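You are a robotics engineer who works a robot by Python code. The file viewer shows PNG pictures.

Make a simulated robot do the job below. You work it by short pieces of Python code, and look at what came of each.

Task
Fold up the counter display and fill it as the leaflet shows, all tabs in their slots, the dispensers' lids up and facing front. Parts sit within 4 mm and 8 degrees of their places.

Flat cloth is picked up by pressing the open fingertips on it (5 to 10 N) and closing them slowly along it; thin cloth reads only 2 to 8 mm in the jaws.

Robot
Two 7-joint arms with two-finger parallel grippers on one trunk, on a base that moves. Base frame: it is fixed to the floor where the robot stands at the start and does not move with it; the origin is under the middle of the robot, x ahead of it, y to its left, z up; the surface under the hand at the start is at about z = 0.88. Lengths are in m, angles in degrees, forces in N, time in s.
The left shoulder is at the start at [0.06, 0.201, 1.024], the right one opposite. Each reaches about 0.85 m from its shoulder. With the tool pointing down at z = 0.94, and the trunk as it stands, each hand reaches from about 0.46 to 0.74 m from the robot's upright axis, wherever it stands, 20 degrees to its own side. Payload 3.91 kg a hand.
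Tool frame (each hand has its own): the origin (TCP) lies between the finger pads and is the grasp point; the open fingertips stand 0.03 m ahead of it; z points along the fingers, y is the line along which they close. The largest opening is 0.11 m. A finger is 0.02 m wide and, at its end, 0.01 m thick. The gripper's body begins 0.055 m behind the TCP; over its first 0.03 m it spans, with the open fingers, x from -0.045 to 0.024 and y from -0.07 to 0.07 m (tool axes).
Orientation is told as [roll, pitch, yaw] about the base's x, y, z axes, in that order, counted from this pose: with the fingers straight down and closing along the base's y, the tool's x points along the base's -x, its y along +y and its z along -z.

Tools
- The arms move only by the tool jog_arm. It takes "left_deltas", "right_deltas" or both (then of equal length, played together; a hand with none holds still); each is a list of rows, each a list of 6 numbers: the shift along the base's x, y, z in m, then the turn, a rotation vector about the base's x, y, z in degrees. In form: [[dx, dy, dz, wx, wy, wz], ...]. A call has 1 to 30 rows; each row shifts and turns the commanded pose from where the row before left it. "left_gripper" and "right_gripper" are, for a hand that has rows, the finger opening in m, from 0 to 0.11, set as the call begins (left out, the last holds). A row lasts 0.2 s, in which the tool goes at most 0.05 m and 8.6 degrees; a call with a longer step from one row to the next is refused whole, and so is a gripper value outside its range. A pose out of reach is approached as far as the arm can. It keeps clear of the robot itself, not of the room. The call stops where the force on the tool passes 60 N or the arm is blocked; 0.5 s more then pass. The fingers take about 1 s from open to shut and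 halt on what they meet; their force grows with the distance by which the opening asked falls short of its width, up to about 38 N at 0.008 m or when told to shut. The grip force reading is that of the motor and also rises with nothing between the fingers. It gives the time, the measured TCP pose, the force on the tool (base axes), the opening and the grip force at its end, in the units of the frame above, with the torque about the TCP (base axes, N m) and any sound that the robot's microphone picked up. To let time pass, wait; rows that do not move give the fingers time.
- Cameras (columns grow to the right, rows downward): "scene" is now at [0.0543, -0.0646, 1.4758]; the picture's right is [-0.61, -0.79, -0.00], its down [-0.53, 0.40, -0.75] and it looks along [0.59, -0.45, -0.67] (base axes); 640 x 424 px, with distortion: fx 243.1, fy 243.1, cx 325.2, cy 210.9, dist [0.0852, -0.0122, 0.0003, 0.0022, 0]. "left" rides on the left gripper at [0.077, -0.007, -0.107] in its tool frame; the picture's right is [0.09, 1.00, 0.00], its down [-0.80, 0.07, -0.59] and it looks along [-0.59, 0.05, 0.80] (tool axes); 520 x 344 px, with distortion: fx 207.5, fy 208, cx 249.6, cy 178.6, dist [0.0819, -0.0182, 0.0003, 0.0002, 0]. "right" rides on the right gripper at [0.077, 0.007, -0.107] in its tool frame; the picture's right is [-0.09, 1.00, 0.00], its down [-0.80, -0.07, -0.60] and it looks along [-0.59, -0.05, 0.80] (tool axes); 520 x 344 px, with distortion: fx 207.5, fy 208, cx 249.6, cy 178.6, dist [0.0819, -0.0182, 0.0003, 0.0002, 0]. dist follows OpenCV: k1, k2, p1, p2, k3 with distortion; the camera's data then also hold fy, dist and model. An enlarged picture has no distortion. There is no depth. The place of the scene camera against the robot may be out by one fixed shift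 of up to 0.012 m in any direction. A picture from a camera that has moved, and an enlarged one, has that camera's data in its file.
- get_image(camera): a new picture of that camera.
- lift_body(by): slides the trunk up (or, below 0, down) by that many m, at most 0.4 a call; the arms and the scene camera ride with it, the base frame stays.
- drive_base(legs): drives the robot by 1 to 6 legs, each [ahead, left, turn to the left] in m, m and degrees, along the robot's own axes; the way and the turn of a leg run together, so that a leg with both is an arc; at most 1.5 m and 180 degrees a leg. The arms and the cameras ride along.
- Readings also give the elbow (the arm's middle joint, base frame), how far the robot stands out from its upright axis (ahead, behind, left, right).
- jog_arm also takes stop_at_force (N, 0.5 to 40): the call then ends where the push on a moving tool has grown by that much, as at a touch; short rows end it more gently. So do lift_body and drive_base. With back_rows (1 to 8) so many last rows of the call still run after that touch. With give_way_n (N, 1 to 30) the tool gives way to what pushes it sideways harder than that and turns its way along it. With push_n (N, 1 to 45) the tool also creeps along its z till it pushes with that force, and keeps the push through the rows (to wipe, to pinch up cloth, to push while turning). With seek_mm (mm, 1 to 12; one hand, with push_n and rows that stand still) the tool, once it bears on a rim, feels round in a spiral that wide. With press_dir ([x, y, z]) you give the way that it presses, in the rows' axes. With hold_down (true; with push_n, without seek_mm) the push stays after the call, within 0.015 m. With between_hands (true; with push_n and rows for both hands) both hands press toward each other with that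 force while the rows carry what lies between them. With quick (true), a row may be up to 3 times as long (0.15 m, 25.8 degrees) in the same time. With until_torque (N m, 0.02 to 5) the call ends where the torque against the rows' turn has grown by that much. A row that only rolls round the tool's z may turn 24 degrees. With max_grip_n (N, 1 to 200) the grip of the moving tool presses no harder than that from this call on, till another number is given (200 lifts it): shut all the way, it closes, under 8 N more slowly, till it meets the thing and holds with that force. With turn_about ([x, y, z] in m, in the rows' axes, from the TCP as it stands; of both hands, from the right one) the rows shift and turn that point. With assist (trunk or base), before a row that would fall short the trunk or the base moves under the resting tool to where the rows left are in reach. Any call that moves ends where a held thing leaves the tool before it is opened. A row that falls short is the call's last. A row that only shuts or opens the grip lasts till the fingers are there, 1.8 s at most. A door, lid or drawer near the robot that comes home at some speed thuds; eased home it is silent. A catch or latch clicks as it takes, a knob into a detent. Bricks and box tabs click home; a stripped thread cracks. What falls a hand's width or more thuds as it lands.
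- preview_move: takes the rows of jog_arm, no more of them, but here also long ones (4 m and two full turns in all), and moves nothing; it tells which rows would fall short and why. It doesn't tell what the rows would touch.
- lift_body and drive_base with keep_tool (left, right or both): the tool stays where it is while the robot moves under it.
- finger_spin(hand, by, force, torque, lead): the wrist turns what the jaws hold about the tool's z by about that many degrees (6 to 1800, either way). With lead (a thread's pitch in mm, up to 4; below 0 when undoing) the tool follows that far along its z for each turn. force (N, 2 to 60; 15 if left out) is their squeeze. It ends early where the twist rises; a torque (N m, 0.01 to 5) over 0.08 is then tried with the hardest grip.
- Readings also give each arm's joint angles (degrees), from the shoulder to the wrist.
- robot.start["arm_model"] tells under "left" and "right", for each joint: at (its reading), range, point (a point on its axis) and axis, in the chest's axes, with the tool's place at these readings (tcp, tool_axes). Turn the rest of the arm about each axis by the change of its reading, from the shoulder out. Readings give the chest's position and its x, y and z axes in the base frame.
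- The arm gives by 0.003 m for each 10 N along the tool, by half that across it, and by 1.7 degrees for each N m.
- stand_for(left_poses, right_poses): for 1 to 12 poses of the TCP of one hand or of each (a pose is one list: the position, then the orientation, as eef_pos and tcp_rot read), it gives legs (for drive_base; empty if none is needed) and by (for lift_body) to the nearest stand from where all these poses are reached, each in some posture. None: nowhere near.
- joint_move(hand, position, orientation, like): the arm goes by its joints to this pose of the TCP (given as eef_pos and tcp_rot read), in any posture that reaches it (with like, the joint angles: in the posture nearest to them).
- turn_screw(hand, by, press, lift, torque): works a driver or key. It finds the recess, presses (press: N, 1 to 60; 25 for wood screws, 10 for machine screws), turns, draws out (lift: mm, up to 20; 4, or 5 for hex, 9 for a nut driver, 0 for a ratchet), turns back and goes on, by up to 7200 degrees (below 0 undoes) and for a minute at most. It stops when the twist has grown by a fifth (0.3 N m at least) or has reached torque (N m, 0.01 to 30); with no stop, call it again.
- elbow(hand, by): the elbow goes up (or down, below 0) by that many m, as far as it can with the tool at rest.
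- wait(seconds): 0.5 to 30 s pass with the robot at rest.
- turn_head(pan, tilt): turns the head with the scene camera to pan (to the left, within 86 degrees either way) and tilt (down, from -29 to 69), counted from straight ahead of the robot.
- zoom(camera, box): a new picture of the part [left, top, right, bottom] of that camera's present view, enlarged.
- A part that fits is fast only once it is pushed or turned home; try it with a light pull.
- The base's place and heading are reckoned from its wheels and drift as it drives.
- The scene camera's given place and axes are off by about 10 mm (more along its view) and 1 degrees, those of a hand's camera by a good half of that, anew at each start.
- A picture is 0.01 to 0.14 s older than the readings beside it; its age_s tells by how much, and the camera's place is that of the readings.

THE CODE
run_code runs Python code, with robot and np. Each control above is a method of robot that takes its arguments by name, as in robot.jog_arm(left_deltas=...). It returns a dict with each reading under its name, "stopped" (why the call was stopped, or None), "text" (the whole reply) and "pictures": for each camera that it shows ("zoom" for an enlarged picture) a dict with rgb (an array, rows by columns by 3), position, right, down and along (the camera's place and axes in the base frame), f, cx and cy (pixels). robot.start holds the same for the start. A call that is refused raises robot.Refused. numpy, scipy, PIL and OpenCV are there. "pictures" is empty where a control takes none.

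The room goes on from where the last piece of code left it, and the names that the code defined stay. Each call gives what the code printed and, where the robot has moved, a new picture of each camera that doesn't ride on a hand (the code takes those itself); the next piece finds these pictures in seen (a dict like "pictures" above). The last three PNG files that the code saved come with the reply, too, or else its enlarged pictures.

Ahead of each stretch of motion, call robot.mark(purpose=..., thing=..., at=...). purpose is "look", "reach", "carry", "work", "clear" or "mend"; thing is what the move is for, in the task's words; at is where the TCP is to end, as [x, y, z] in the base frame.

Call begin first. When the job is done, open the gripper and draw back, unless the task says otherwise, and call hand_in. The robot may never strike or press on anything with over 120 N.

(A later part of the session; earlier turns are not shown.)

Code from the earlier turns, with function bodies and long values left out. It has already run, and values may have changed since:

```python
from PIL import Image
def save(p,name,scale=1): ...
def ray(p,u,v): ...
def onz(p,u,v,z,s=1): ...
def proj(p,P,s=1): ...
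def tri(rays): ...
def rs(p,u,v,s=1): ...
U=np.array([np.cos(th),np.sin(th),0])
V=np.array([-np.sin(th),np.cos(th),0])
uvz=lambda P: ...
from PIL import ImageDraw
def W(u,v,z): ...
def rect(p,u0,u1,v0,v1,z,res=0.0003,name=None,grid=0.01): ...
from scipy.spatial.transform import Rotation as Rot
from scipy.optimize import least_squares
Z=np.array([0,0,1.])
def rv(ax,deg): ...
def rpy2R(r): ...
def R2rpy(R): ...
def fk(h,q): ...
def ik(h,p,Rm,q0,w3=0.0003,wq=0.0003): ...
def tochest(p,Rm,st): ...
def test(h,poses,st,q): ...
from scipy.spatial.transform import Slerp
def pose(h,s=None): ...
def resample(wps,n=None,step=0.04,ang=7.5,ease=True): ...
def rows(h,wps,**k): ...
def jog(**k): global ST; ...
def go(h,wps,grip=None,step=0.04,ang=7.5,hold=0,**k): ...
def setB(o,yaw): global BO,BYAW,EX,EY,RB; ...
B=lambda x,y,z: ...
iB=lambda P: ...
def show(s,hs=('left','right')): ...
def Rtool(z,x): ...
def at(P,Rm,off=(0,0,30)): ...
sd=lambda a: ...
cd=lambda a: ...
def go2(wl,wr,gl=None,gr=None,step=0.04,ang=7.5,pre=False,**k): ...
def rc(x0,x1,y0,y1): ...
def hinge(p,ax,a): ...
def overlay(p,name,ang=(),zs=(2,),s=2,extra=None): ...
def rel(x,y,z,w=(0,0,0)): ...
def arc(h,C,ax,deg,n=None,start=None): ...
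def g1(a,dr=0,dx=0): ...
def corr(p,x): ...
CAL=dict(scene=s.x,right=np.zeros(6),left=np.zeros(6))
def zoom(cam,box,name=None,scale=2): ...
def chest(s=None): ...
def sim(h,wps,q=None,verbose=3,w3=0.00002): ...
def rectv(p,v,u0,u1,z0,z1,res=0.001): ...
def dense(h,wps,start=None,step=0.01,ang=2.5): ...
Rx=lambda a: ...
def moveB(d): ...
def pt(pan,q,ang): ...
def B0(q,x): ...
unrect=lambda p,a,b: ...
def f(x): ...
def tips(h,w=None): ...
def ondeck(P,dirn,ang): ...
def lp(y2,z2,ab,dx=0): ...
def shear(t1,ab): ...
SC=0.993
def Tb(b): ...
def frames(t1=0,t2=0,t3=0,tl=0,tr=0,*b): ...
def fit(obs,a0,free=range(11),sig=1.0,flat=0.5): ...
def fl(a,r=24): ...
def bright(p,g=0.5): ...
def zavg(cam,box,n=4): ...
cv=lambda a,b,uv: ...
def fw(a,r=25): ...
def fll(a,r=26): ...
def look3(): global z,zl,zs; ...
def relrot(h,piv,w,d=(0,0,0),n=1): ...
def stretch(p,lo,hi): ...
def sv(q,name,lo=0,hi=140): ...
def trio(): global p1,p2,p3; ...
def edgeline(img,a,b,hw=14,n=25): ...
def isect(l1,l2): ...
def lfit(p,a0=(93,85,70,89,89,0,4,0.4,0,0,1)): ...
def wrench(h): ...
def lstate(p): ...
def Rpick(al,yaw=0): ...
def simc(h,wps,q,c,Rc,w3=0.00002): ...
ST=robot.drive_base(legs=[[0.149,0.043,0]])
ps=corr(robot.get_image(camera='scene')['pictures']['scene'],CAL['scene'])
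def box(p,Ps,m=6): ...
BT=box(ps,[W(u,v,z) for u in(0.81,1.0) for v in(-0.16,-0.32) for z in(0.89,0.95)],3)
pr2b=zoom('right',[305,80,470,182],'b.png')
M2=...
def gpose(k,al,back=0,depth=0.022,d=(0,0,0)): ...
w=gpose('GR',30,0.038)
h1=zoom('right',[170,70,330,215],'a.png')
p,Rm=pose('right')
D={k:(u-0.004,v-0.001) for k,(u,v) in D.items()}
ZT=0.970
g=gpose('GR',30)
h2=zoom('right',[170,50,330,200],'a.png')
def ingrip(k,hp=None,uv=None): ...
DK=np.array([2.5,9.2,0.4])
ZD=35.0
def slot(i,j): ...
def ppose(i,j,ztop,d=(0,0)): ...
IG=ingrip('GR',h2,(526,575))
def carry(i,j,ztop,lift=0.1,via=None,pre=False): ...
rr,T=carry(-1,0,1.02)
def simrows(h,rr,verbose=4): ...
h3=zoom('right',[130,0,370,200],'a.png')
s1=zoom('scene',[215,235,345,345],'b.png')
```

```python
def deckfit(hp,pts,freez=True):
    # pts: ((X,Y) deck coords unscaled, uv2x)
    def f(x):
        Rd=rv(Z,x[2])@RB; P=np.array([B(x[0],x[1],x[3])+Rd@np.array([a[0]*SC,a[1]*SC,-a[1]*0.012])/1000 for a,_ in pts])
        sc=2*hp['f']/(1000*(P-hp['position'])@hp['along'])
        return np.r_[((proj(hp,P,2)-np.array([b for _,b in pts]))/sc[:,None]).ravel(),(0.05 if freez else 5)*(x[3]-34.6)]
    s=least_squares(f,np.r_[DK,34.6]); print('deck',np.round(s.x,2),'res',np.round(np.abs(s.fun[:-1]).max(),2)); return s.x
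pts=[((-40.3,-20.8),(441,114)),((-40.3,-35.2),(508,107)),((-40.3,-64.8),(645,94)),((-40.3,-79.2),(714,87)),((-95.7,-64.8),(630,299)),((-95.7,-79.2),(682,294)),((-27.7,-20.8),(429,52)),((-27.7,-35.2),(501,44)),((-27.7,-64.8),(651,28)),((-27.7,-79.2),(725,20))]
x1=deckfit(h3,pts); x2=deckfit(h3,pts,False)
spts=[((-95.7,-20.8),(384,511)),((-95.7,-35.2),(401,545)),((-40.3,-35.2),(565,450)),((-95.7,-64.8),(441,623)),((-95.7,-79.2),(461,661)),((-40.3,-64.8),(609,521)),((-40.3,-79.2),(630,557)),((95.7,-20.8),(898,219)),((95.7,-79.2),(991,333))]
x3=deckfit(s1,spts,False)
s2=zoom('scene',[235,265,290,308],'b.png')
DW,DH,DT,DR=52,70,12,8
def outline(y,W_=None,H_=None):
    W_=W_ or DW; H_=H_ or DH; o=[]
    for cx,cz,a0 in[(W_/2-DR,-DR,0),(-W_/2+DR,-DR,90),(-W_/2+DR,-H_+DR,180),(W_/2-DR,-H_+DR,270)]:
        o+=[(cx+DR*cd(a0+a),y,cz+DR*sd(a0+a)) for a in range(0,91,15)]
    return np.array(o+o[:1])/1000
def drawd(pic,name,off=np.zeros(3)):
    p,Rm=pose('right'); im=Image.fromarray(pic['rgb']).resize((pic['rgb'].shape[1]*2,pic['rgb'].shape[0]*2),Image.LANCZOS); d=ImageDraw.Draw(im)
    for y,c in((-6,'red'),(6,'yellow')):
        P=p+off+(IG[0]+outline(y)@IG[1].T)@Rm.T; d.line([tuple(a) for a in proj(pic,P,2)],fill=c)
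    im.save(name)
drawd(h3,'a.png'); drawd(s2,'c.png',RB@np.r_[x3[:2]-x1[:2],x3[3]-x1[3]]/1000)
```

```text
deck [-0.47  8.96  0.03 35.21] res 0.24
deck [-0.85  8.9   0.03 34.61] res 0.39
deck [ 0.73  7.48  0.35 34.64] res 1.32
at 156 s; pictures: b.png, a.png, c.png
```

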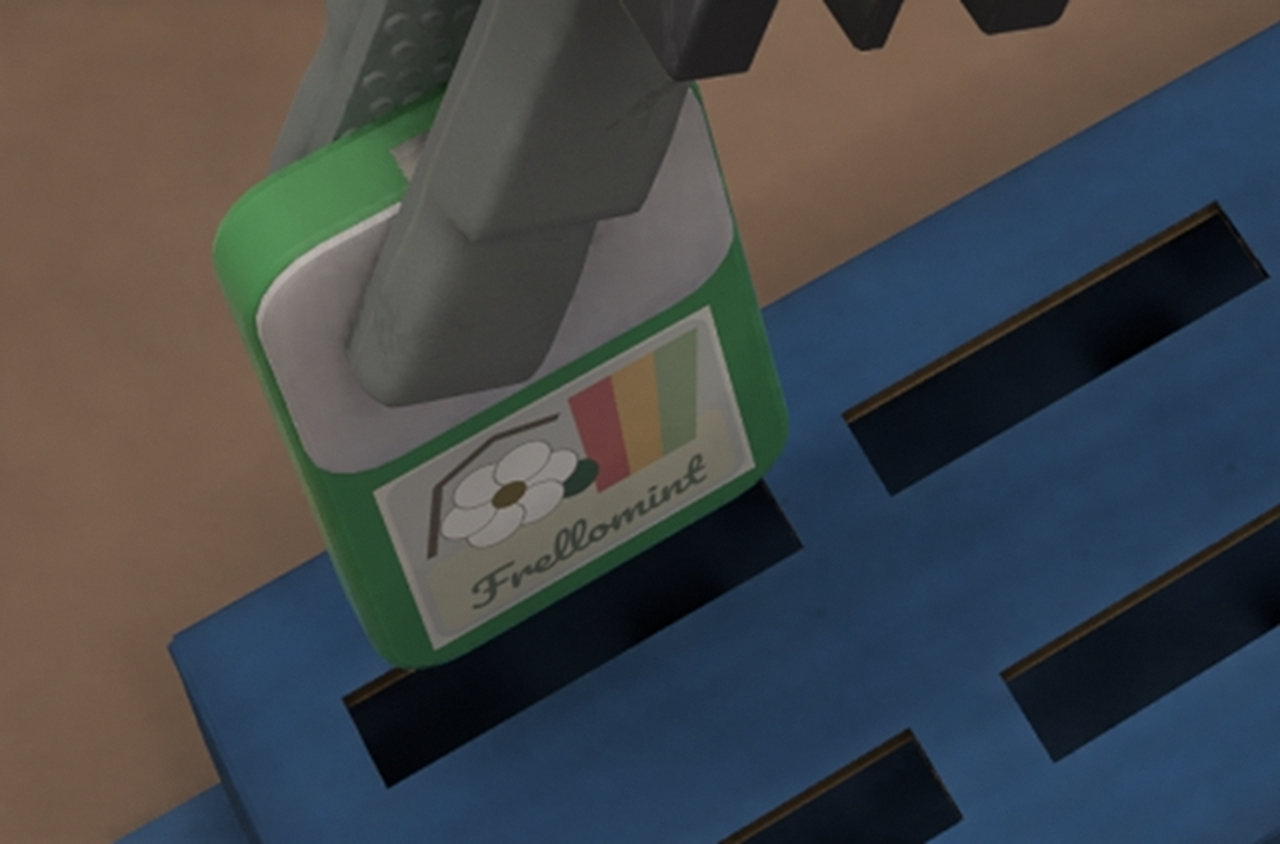

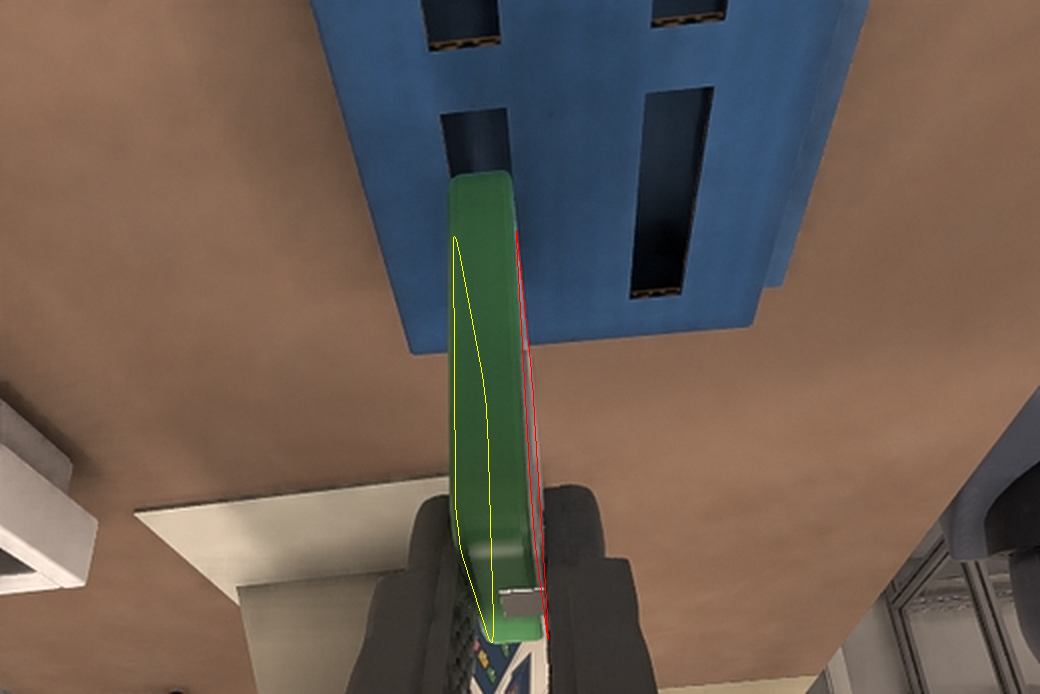

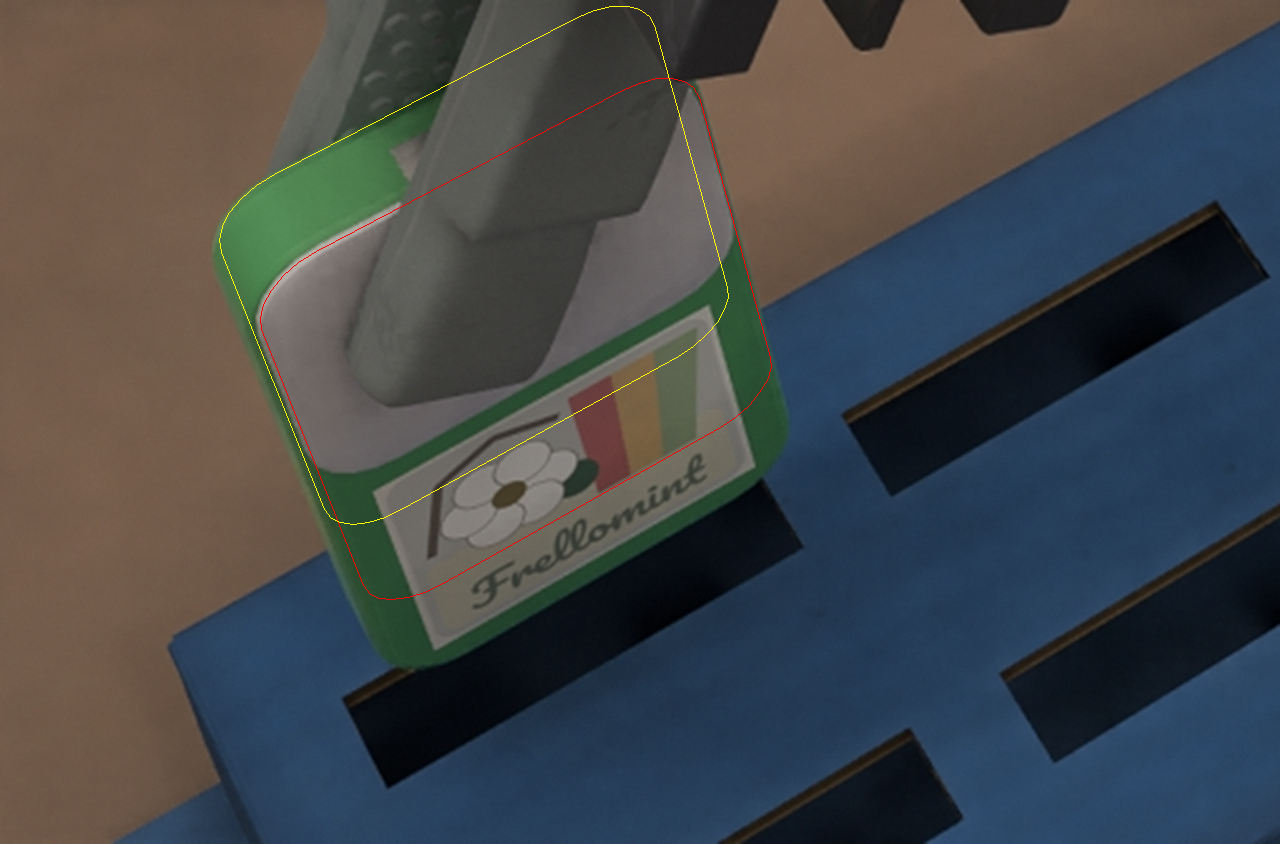

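```python
DW,DH,DR=53,87,9
DK=np.array([-0.5,8.95,0.05])
def where():
    p,Rm=pose('right'); o=p+Rm@IG[0]; Rd=RB.T@Rm@IG[1]; bot=o+Rm@IG[1]@np.array([0,0,-DH/1000])
    print('top',np.round(iB(o),1),'bottom',np.round(iB(bot),1),'tilt xyz',np.round(np.degrees(Rot.from_matrix(Rd).as_rotvec()),1)); return o,bot
where(); print('slot',np.round(iB(slot(-1,0)[0]),1))
h4=zoom('right',[195,10,290,75]); drawd(h4,'a.png'); drawd(s2,'c.png',RB@np.r_[x3[:2]-x1[:2],x3[3]-x1[3]]/1000)
```

```text
top [-63.4 -20.1 140.3] bottom [-63.9 -20.7  53.3] tilt xyz [-0.4  0.3  0.6]
slot [-68.  -18.9  35. ]
at 156 s; pictures: a.png, c.png
```

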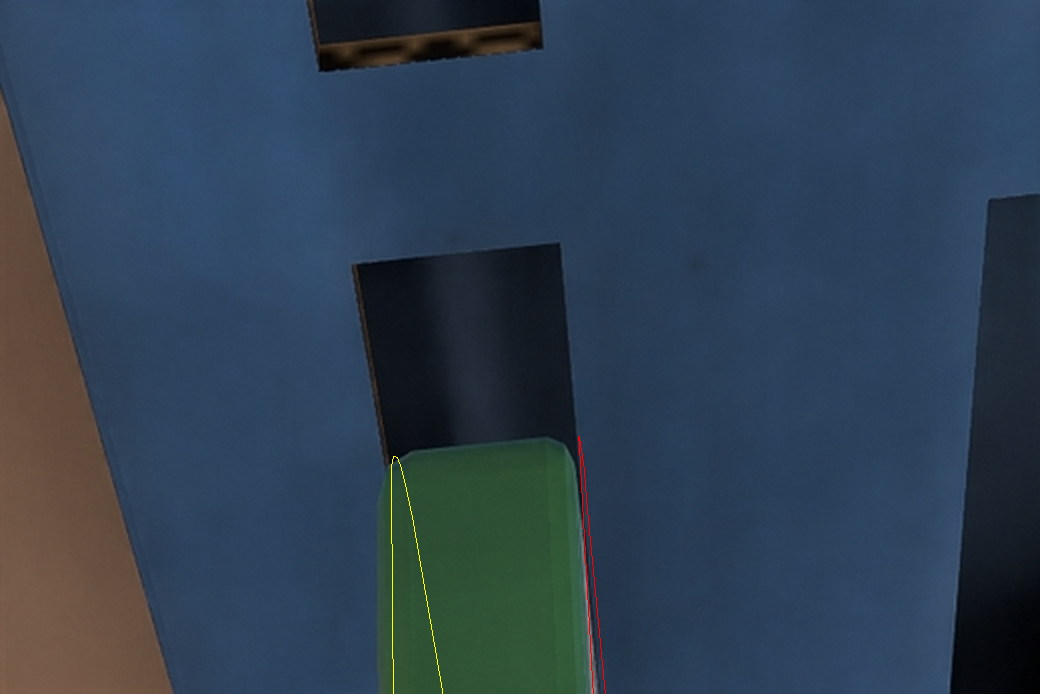

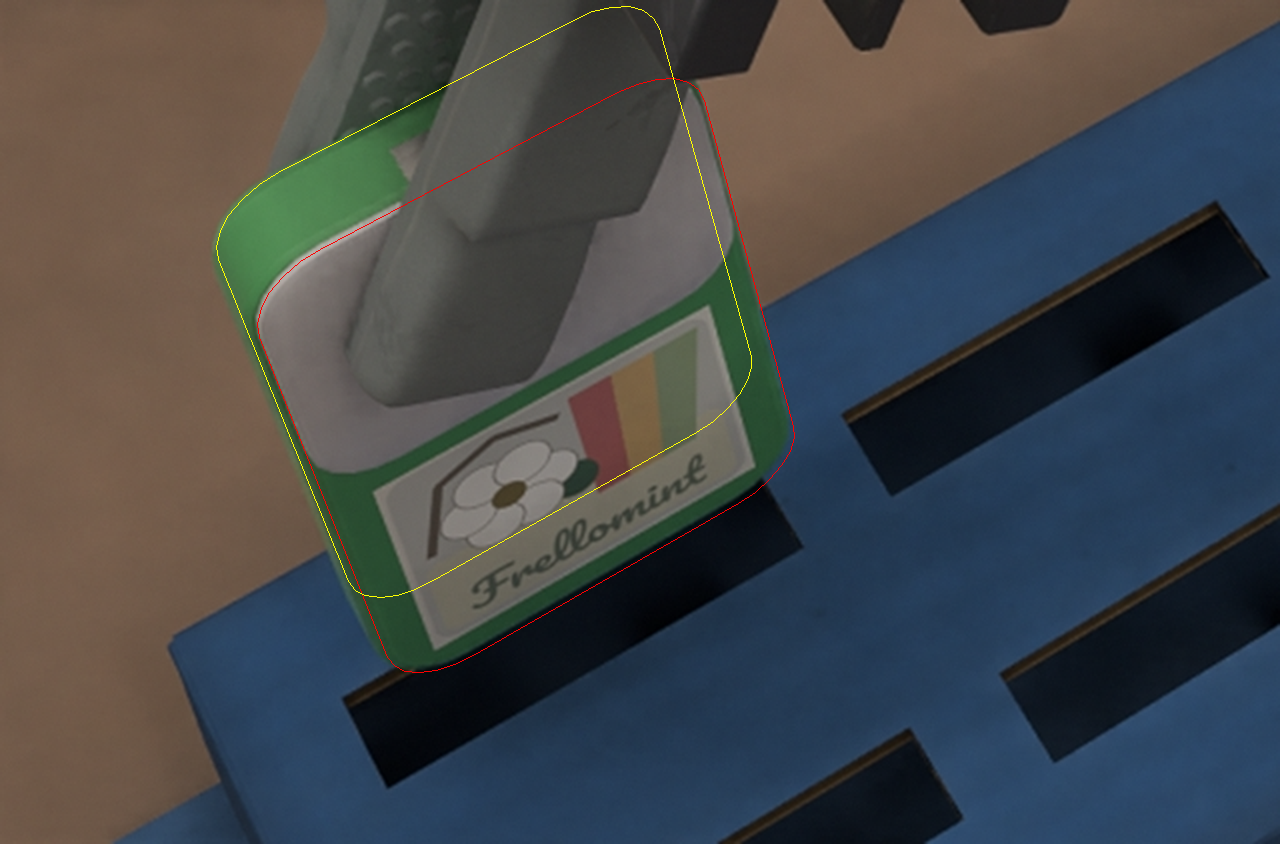

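```python
IG[0][1]=-0.0016
T=ppose(-1,0,0.88+(35+4+DH)/1000,d=(0.5,0))
robot.mark(purpose='carry',thing='green dispenser',at=list(map(float,ppose(-1,0,0.88+(2.4+DH)/1000)[0])))
go('right',[T],step=0.008)
where(); print('slot',np.round(iB(slot(-1,0)[0]),1))
h3=zoom('right',[130,0,370,200],'a.png'); h4=zoom('right',[195,15,290,80],'b.png'); s2=zoom('scene',[235,268,290,311],'c.png')
```

```text
t 157.0 stopped: None
right TCP [-61.4 -19.5 130.2] tip [-76.3 -19.6 104.1] z [-0.495 -0.002 -0.869] y [ 0.001 -1.     0.002] F [ 0.1 -0.3 -0.9] T [ 0.    0.   -0.01] w 0.0137 g 18.3 
   q [34.1, 15.3, 45.6, 111.1, -1.8, 55.0, -76.3] elb [ 0.35 -0.51  1.31]
top [-67.1 -17.9 125.2] bottom [-67.  -18.1  38.2] tilt xyz [-0.1 -0.1  0.1]
slot [-68.  -18.9  35. ]
at 157 s; pictures: scene, a.png, b.png, c.png
```

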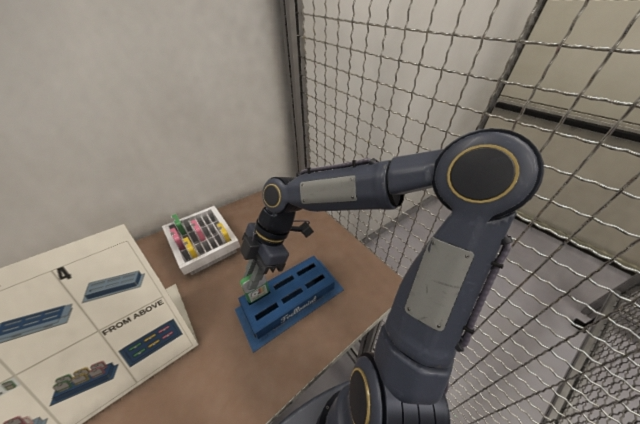

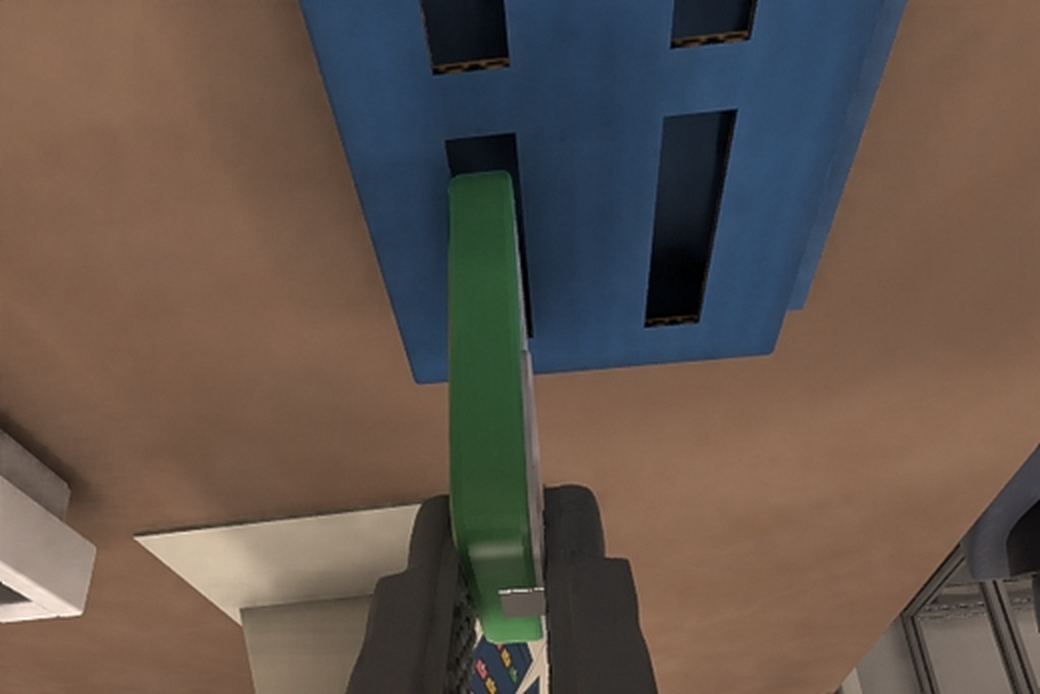

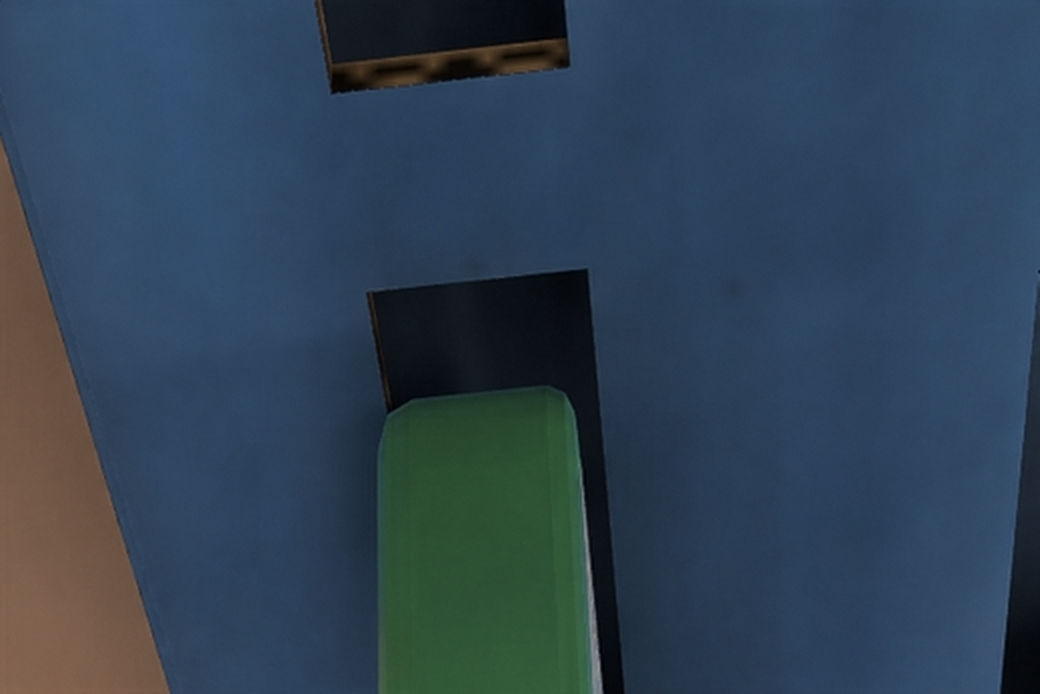

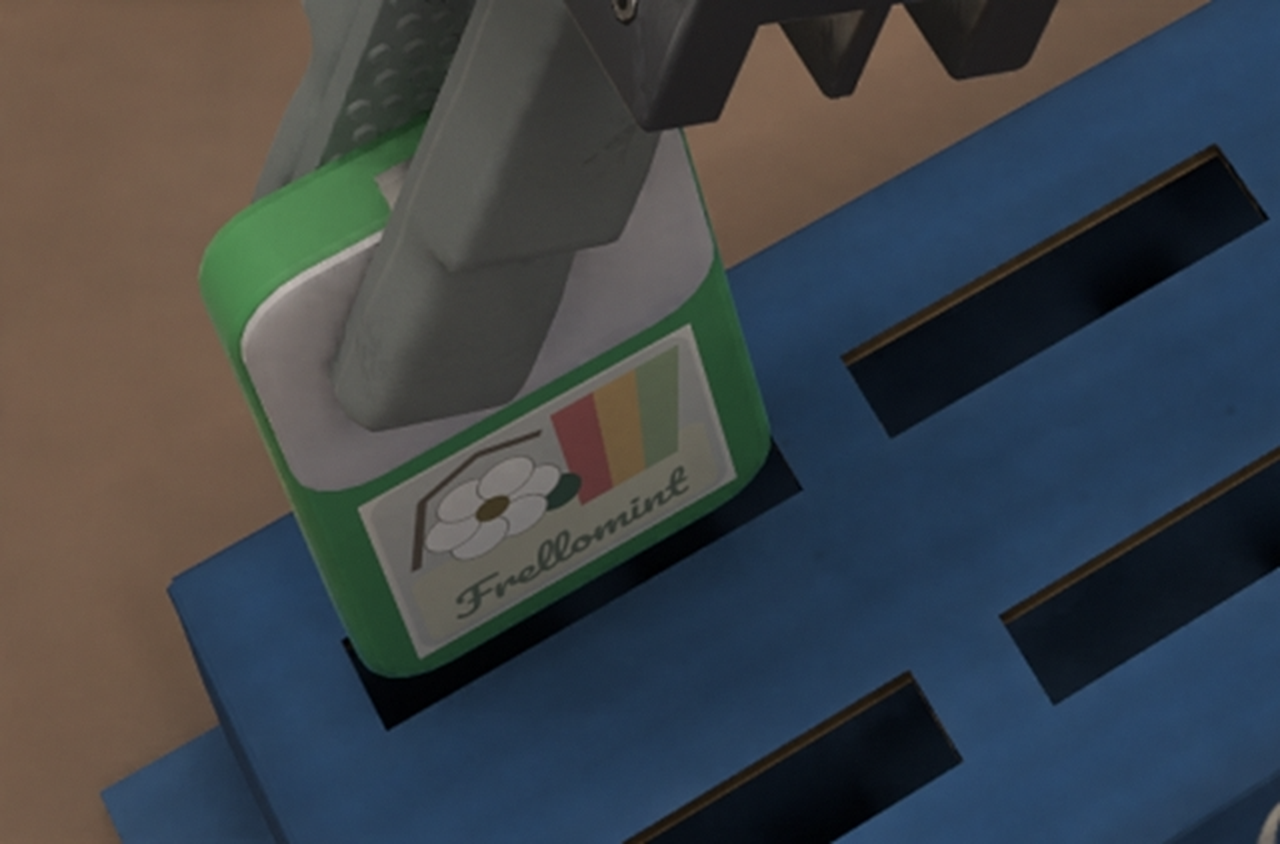

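```python
jog(right_deltas=[rel(0,-0.7,-2.5),rel(0,0,-4)]+[rel(0,-0.05,-5)]*5+[rel(0,0,-3),rel(0,0,-1.5),rel(0,0,-1.5)],stop_at_force=3)
where()
h3=zoom('right',[130,0,370,200],'a.png'); s2=zoom('scene',[235,272,290,315],'c.png')
```

```text
t 159.7 stopped: stopped in row 10 (right hand): the force on the tool changed by as much as was asked; the commanded pose now lies on the row's line, as far along as the tool got
right TCP [-62.8 -19.6  95.4] tip [-77.7 -19.7  69.3] z [-0.495 -0.002 -0.869] y [ 0.001 -1.     0.002] F [ 1.2  0.1 -0.3] T [-0.01 -0.    0.01] w 0.0137 g 18.2 
   q [35.1, 19.3, 45.4, 114.3, -5.5, 49.2, -75.6] elb [ 0.37 -0.53  1.3 ]
  > stopped in row 10 (right hand): the force on the tool changed by as much as was asked; the commanded pose now lies on the row's line, as far along as the tool got
top [-68.6 -18.1  90.4] bottom [-68.4 -18.2   3.4] tilt xyz [-0.1 -0.1  0.1]
at 160 s; pictures: scene, a.png, c.png
```

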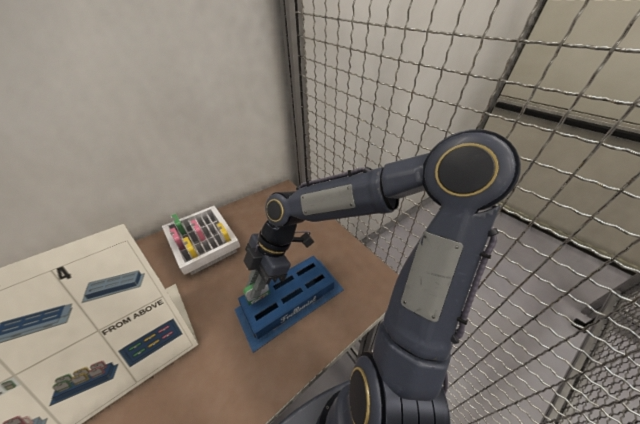

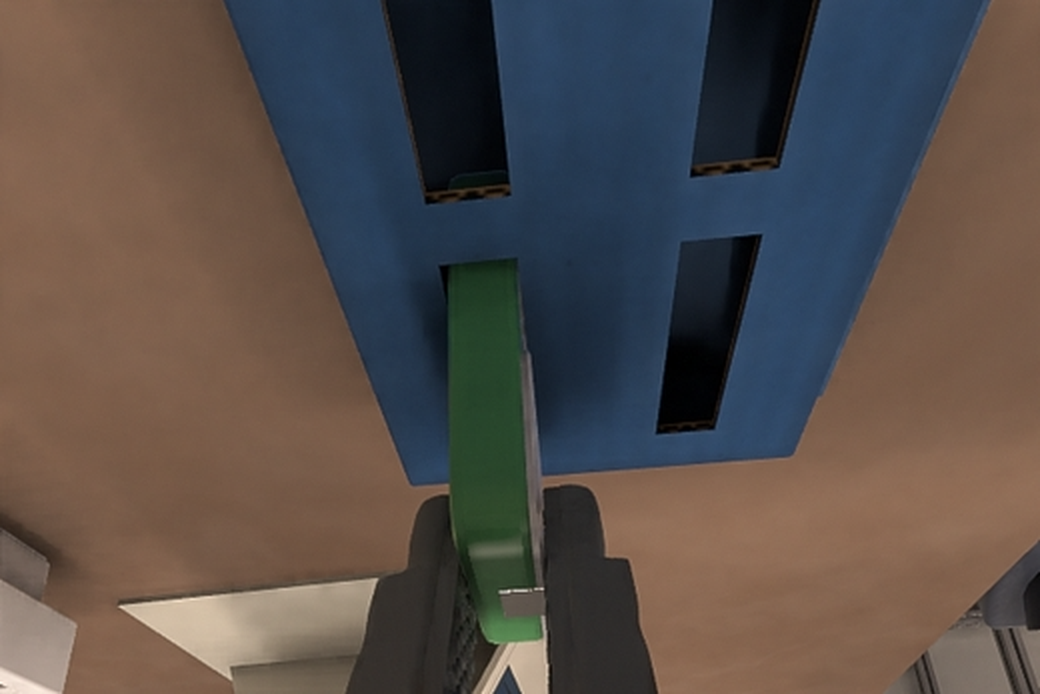

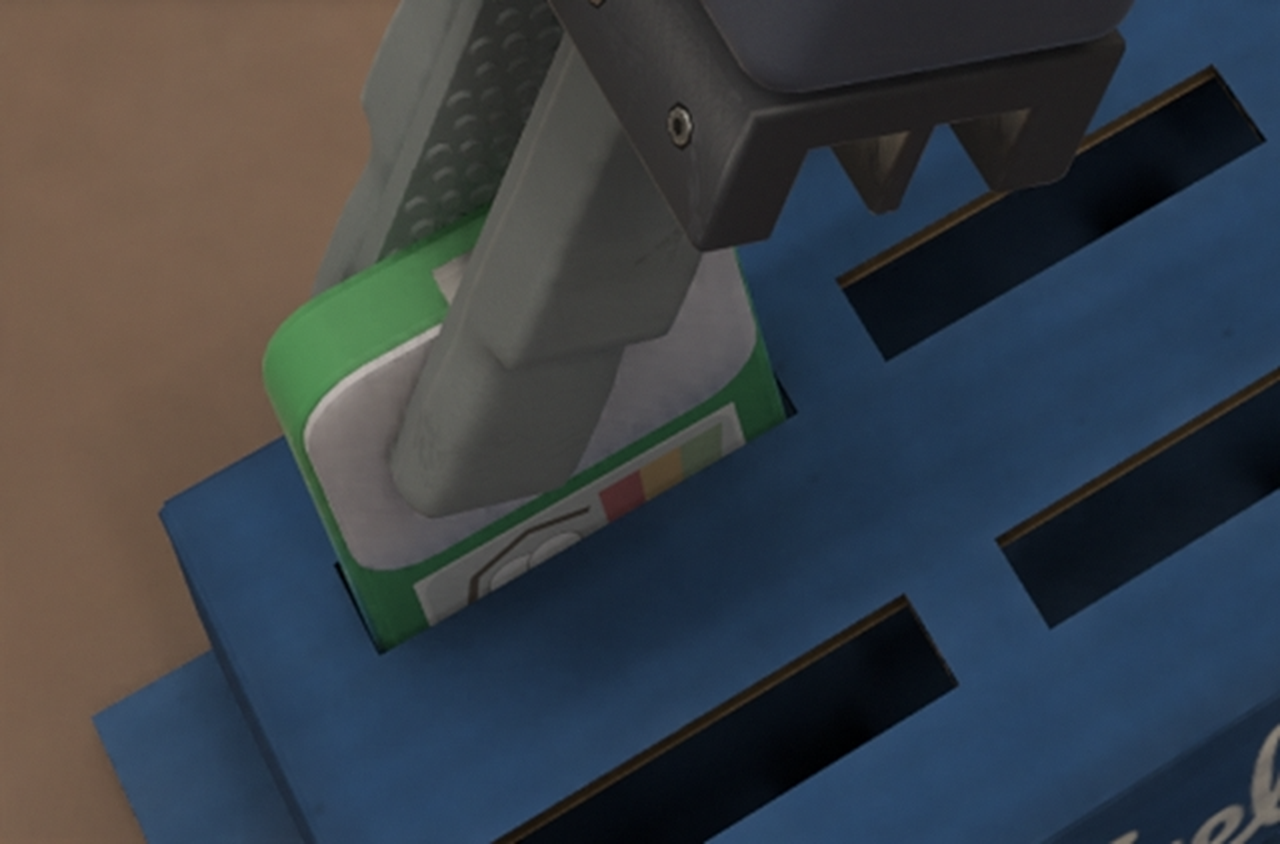

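```python
def leave_to(k,al,via=0.0,pre=False):
    p,Rm=pose('right'); w=gpose(k,al,0.036); sl=Slerp([0,1],Rot.from_matrix([Rm,w[1]])); R_=lambda s: sl([s]).as_matrix()[0]
    P1=p+Z*0.034; P2=P1+(w[0]-P1)*0.12; P2[2]=p[2]+0.055; P3=P1+(w[0]-P1)*0.55+V*via; P3[2]=p[2]+0.06; P4=P1+(w[0]-P1)*0.92+V*via*0.25; P4[2]=w[0][2]+0.014
    r1=[[0]*6]*3+resample([(p,Rm),(p+Z*0.01,Rm)],n=1)+resample([(p+Z*0.01,Rm),(P1,Rm)],n=1)
    r2=resample([(P1,Rm),(P2,R_(0.08)),(P3,R_(0.58)),(P4,R_(0.98))],step=0.045,ang=8.2,ease=False)+resample([(P4,R_(0.98)),w],n=2)
    return r1,r2,P1,w
def go_next(prev,k,al,thing,via=0.0):
    r1,r2,P1,w=leave_to(k,al,via); t=robot.preview_move(right_deltas=r1+r2)['text']; print(t[:200]); assert 'every row' in t
    robot.mark(purpose='clear',thing=prev,at=list(map(float,P1)))
    robot.jog_arm(right_deltas=r1[:2],right_gripper=0.028)
    robot.mark(purpose='reach',thing=thing,at=list(map(float,gpose(k,al)[0])))
    jog(right_deltas=r1[3:]+r2)
def showclip(k,name='a.png'):
    h=zoom('right',[170,70,330,215]); im=Image.fromarray(h['rgb']).resize((1040,h['rgb'].shape[0]*2),Image.LANCZOS); d=ImageDraw.Draw(im)
    P=np.array([W(D[k][0]+a,D[k][1]+b,ZT) for a,b in[(-.006,-.0045),(.006,-.0045),(.006,.0045),(-.006,.0045),(-.006,-.0045)]]); d.line([tuple(a) for a in proj(h,P,2)],fill='red'); im.save(name); return h
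r1,r2,P1,w=leave_to('YR',5); simrows('right',r1+r2)
go_next('green dispenser','YR',5,'yellow dispenser')
h1=showclip('YR'); s1=zoom('scene',[215,245,350,355],'b.png')
```

```text
0 [ 35.  20.  45. 114.  -6.  49. -75.] err 0.000 0.0 elbow [ 0.369 -0.527  1.302]
4 [ 35.  16.  47. 111.  -3.  55. -76.] err 0.000 0.0 elbow [ 0.351 -0.517  1.312]
8 [ 17.  22.  35.  96. -17.  58. -34.] err 0.000 0.0 elbow [ 0.396 -0.498  1.308]
12 [  1.  32.  22.  80. -27.  67.   1.] err 0.000 0.0 elbow [ 0.456 -0.459  1.293]
16 [ -7.  46.  14.  58. -31.  79.  21.] err 0.000 0.0 elbow [ 0.518 -0.41   1.256]
17 [ -8.  48.  13.  55. -31.  80.  22.] err 0.000 0.0 elbow [ 0.526 -0.405  1.249]
every row is in reach
t 164.0 stopped: None
right TCP [-71.3 201.5 133.6] tip [-71.3 204.2 103.7] z [-0.001  0.089 -0.996] y [-0.999 -0.054 -0.003] F [-1.   0.1  0.4] T [-0.02  0.02 -0.04] w 0.0289 g 0.0 
   q [-7.8, 47.7, 13.2, 56.1, -31.1, 79.6, 22.2] elb [ 0.53 -0.41  1.25]
at 164 s; pictures: scene, a.png, b.png
```

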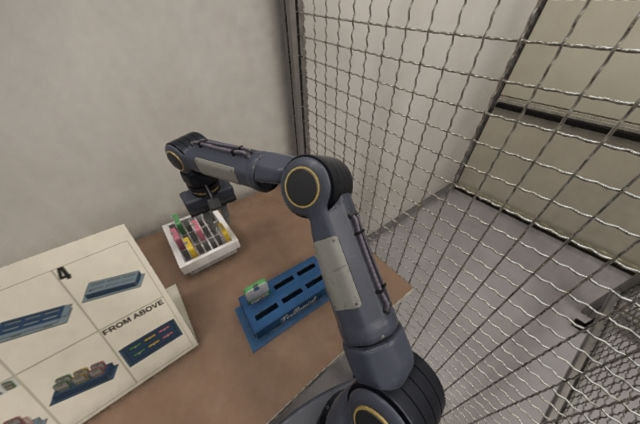

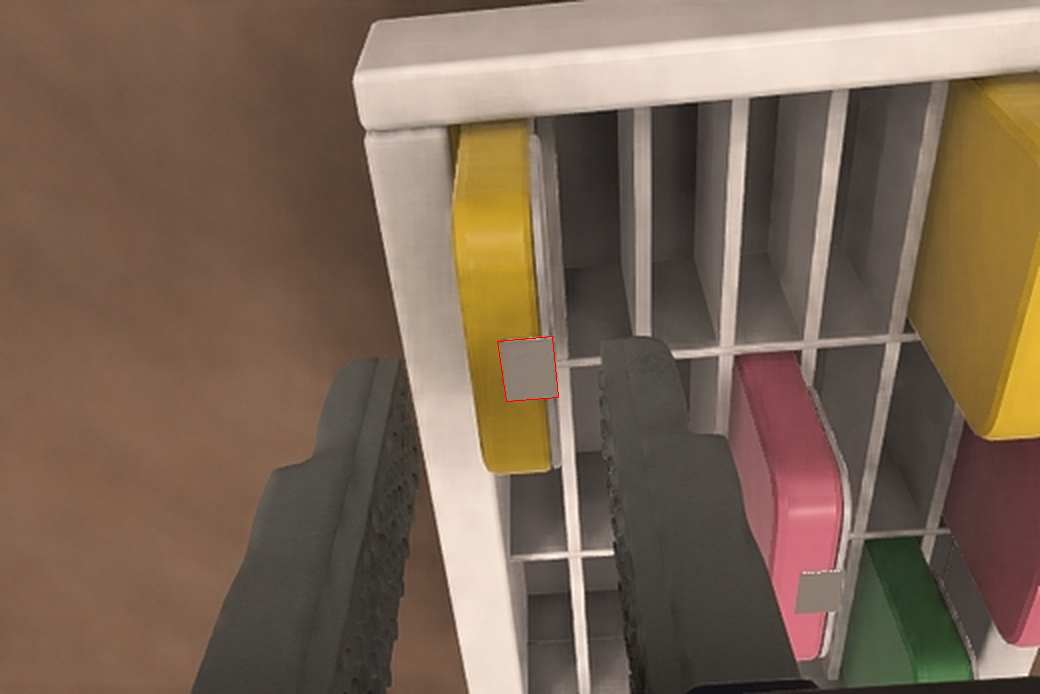

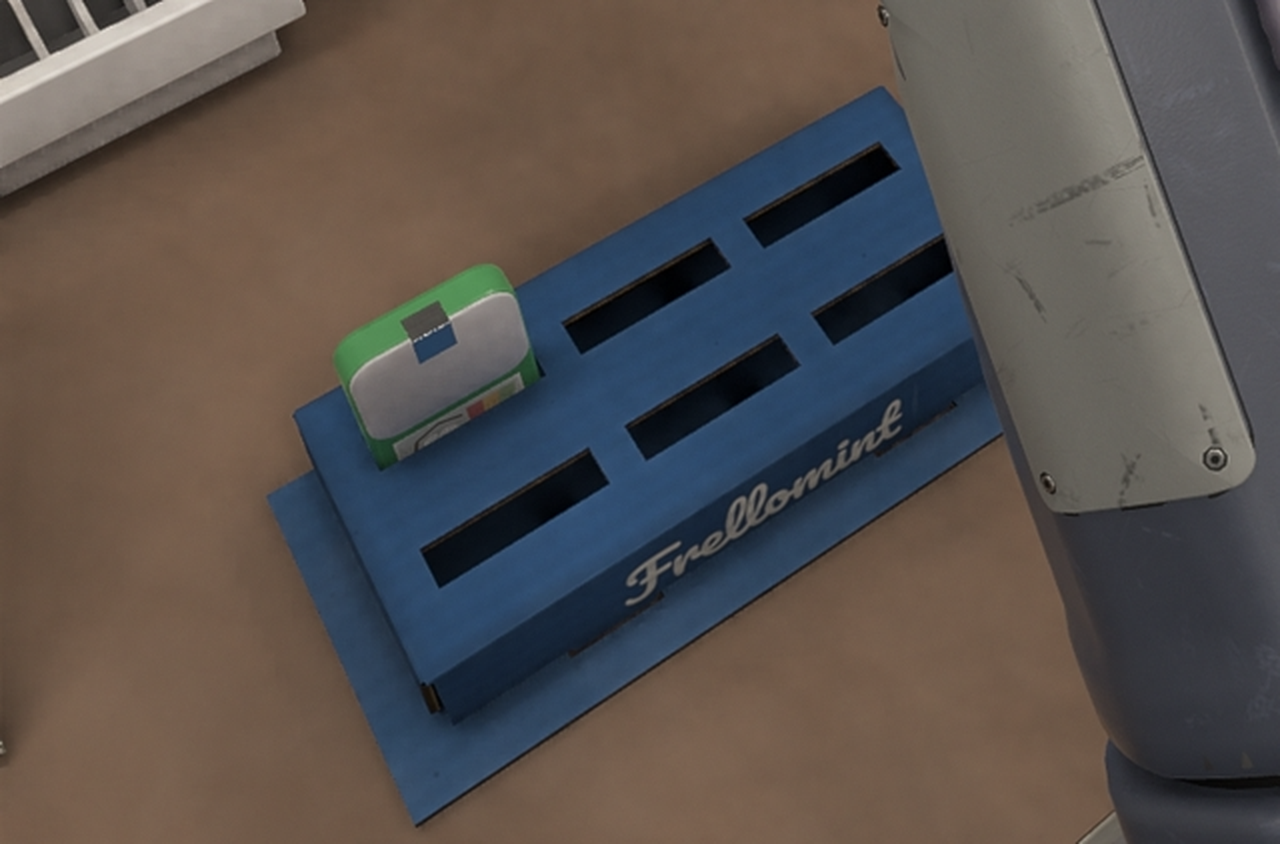

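```python
def pick(k,al,thing):
    global IG
    g=gpose(k,al); robot.mark(purpose='reach',thing=thing,at=list(map(float,g[0])))
    go('right',[g],step=0.016)
    jog(right_deltas=[[0]*6],right_gripper=0.0,max_grip_n=18)
    assert 0.012<ST['right_gripper_width']<0.0155 and np.linalg.norm(ST['right_force'])<4
    IG=ingrip(k); IG[0][1]=-0.0016; print(np.round(IG[0]*1000,1))
def bring(i,j,thing,lift=0.1,via=None,gap=6,fn=None):
    rr,T=(fn or carry)(i,j,0.88+(35+gap+DH)/1000,lift=lift,via=via)
    t=robot.preview_move(right_deltas=rr)['text']; print(len(rr),t[:200]); assert 'every row' in t
    robot.mark(purpose='carry',thing=thing,at=list(map(float,ppose(i,j,0.88+(2.4+DH)/1000)[0])))
    jog(right_deltas=rr); look(i,j)
def look(i,j):
    global h3,h4,s2
    o,bot=where(); S,Rd=slot(i,j); print('slot',np.round(iB(S),1))
    hp=corr(robot.get_image(camera='right')['pictures']['right'],CAL['right']); c=proj(hp,S+Rd[:,0]*0.027)[0]
    h3=zoom('right',[c[0]-110,max(0,c[1]-75),c[0]+110,max(0,c[1]-75)+150],'a.png'); h4=zoom('right',[c[0]-45,c[1]-25,c[0]+45,c[1]+35]); drawd(h4,'b.png')
    im=Image.open('b.png'); d=ImageDraw.Draw(im); P=np.array([S+Rd@np.array([a*27.5,b*7.15,0])/1000 for a,b in[(1,1),(1,-1),(-1,-1),(-1,1),(1,1)]]); d.line([tuple(a) for a in proj(h4,P,2)],fill='cyan'); im.save('b.png')
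    c=proj(ps,S+Z*0.03)[0]; s2=zoom('scene',[c[0]-28,c[1]-21,c[0]+28,c[1]+21],'c.png')
DK=np.array([-0.8,9.1,0.05])
pick('YR',5,'yellow dispenser')
bring(0,0,'yellow dispenser',lift=0.08)
```

```text
t 165.2 stopped: None
right TCP [-69.2 202.5  99.9] tip [-69.3 205.2  70. ] z [-0.002  0.089 -0.996] y [-0.998 -0.056 -0.003] F [1.1 0.5 0.3] T [-0.01 -0.05  0.04] w 0.0289 g 0.0 
   q [-6.5, 49.2, 12.4, 59.3, -31.5, 74.6, 22.7] elb [ 0.53 -0.41  1.24]
t 166.9 stopped: None
right TCP [-68.8 204.5  97.3] tip [-68.9 207.1  67.4] z [-0.005  0.089 -0.996] y [-0.999 -0.054 -0.   ] F [-0.9  0.3  0.8] T [ 0.02 -0.02  0.02] w 0.0134 g 15.8 
   q [-5.2, 49.6, 14.9, 59.0, -33.1, 75.1, 23.4] elb [ 0.54 -0.41  1.24]
  > left_mean force: [-0.1, 0.05, 0.08]
  > right_mean force: [-0.01, 0.2, 0.05]
[-1.3 -1.6  7.4]
17 every row is in reach
t 170.6 stopped: None
right TCP [  1.3 -20.4 135.2] tip [ -1.3 -20.4 105.3] z [-0.087 -0.002 -0.996] y [-0.001 -1.     0.002] F [-0.3  0.7  0.3] T [0.01 0.   0.01] w 0.0134 g 15.0 
   q [17.6, 11.3, 31.6, 108.1, -22.3, 67.4, -63.8] elb [ 0.34 -0.49  1.33]
top [ -0.6 -18.8 127.9] bottom [ -0.5 -18.9  40.9] tilt xyz [-0.1 -0.1 -0.1]
slot [ -0.8 -18.7  35. ]
at 171 s; pictures: scene, a.png, b.png, c.png
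```

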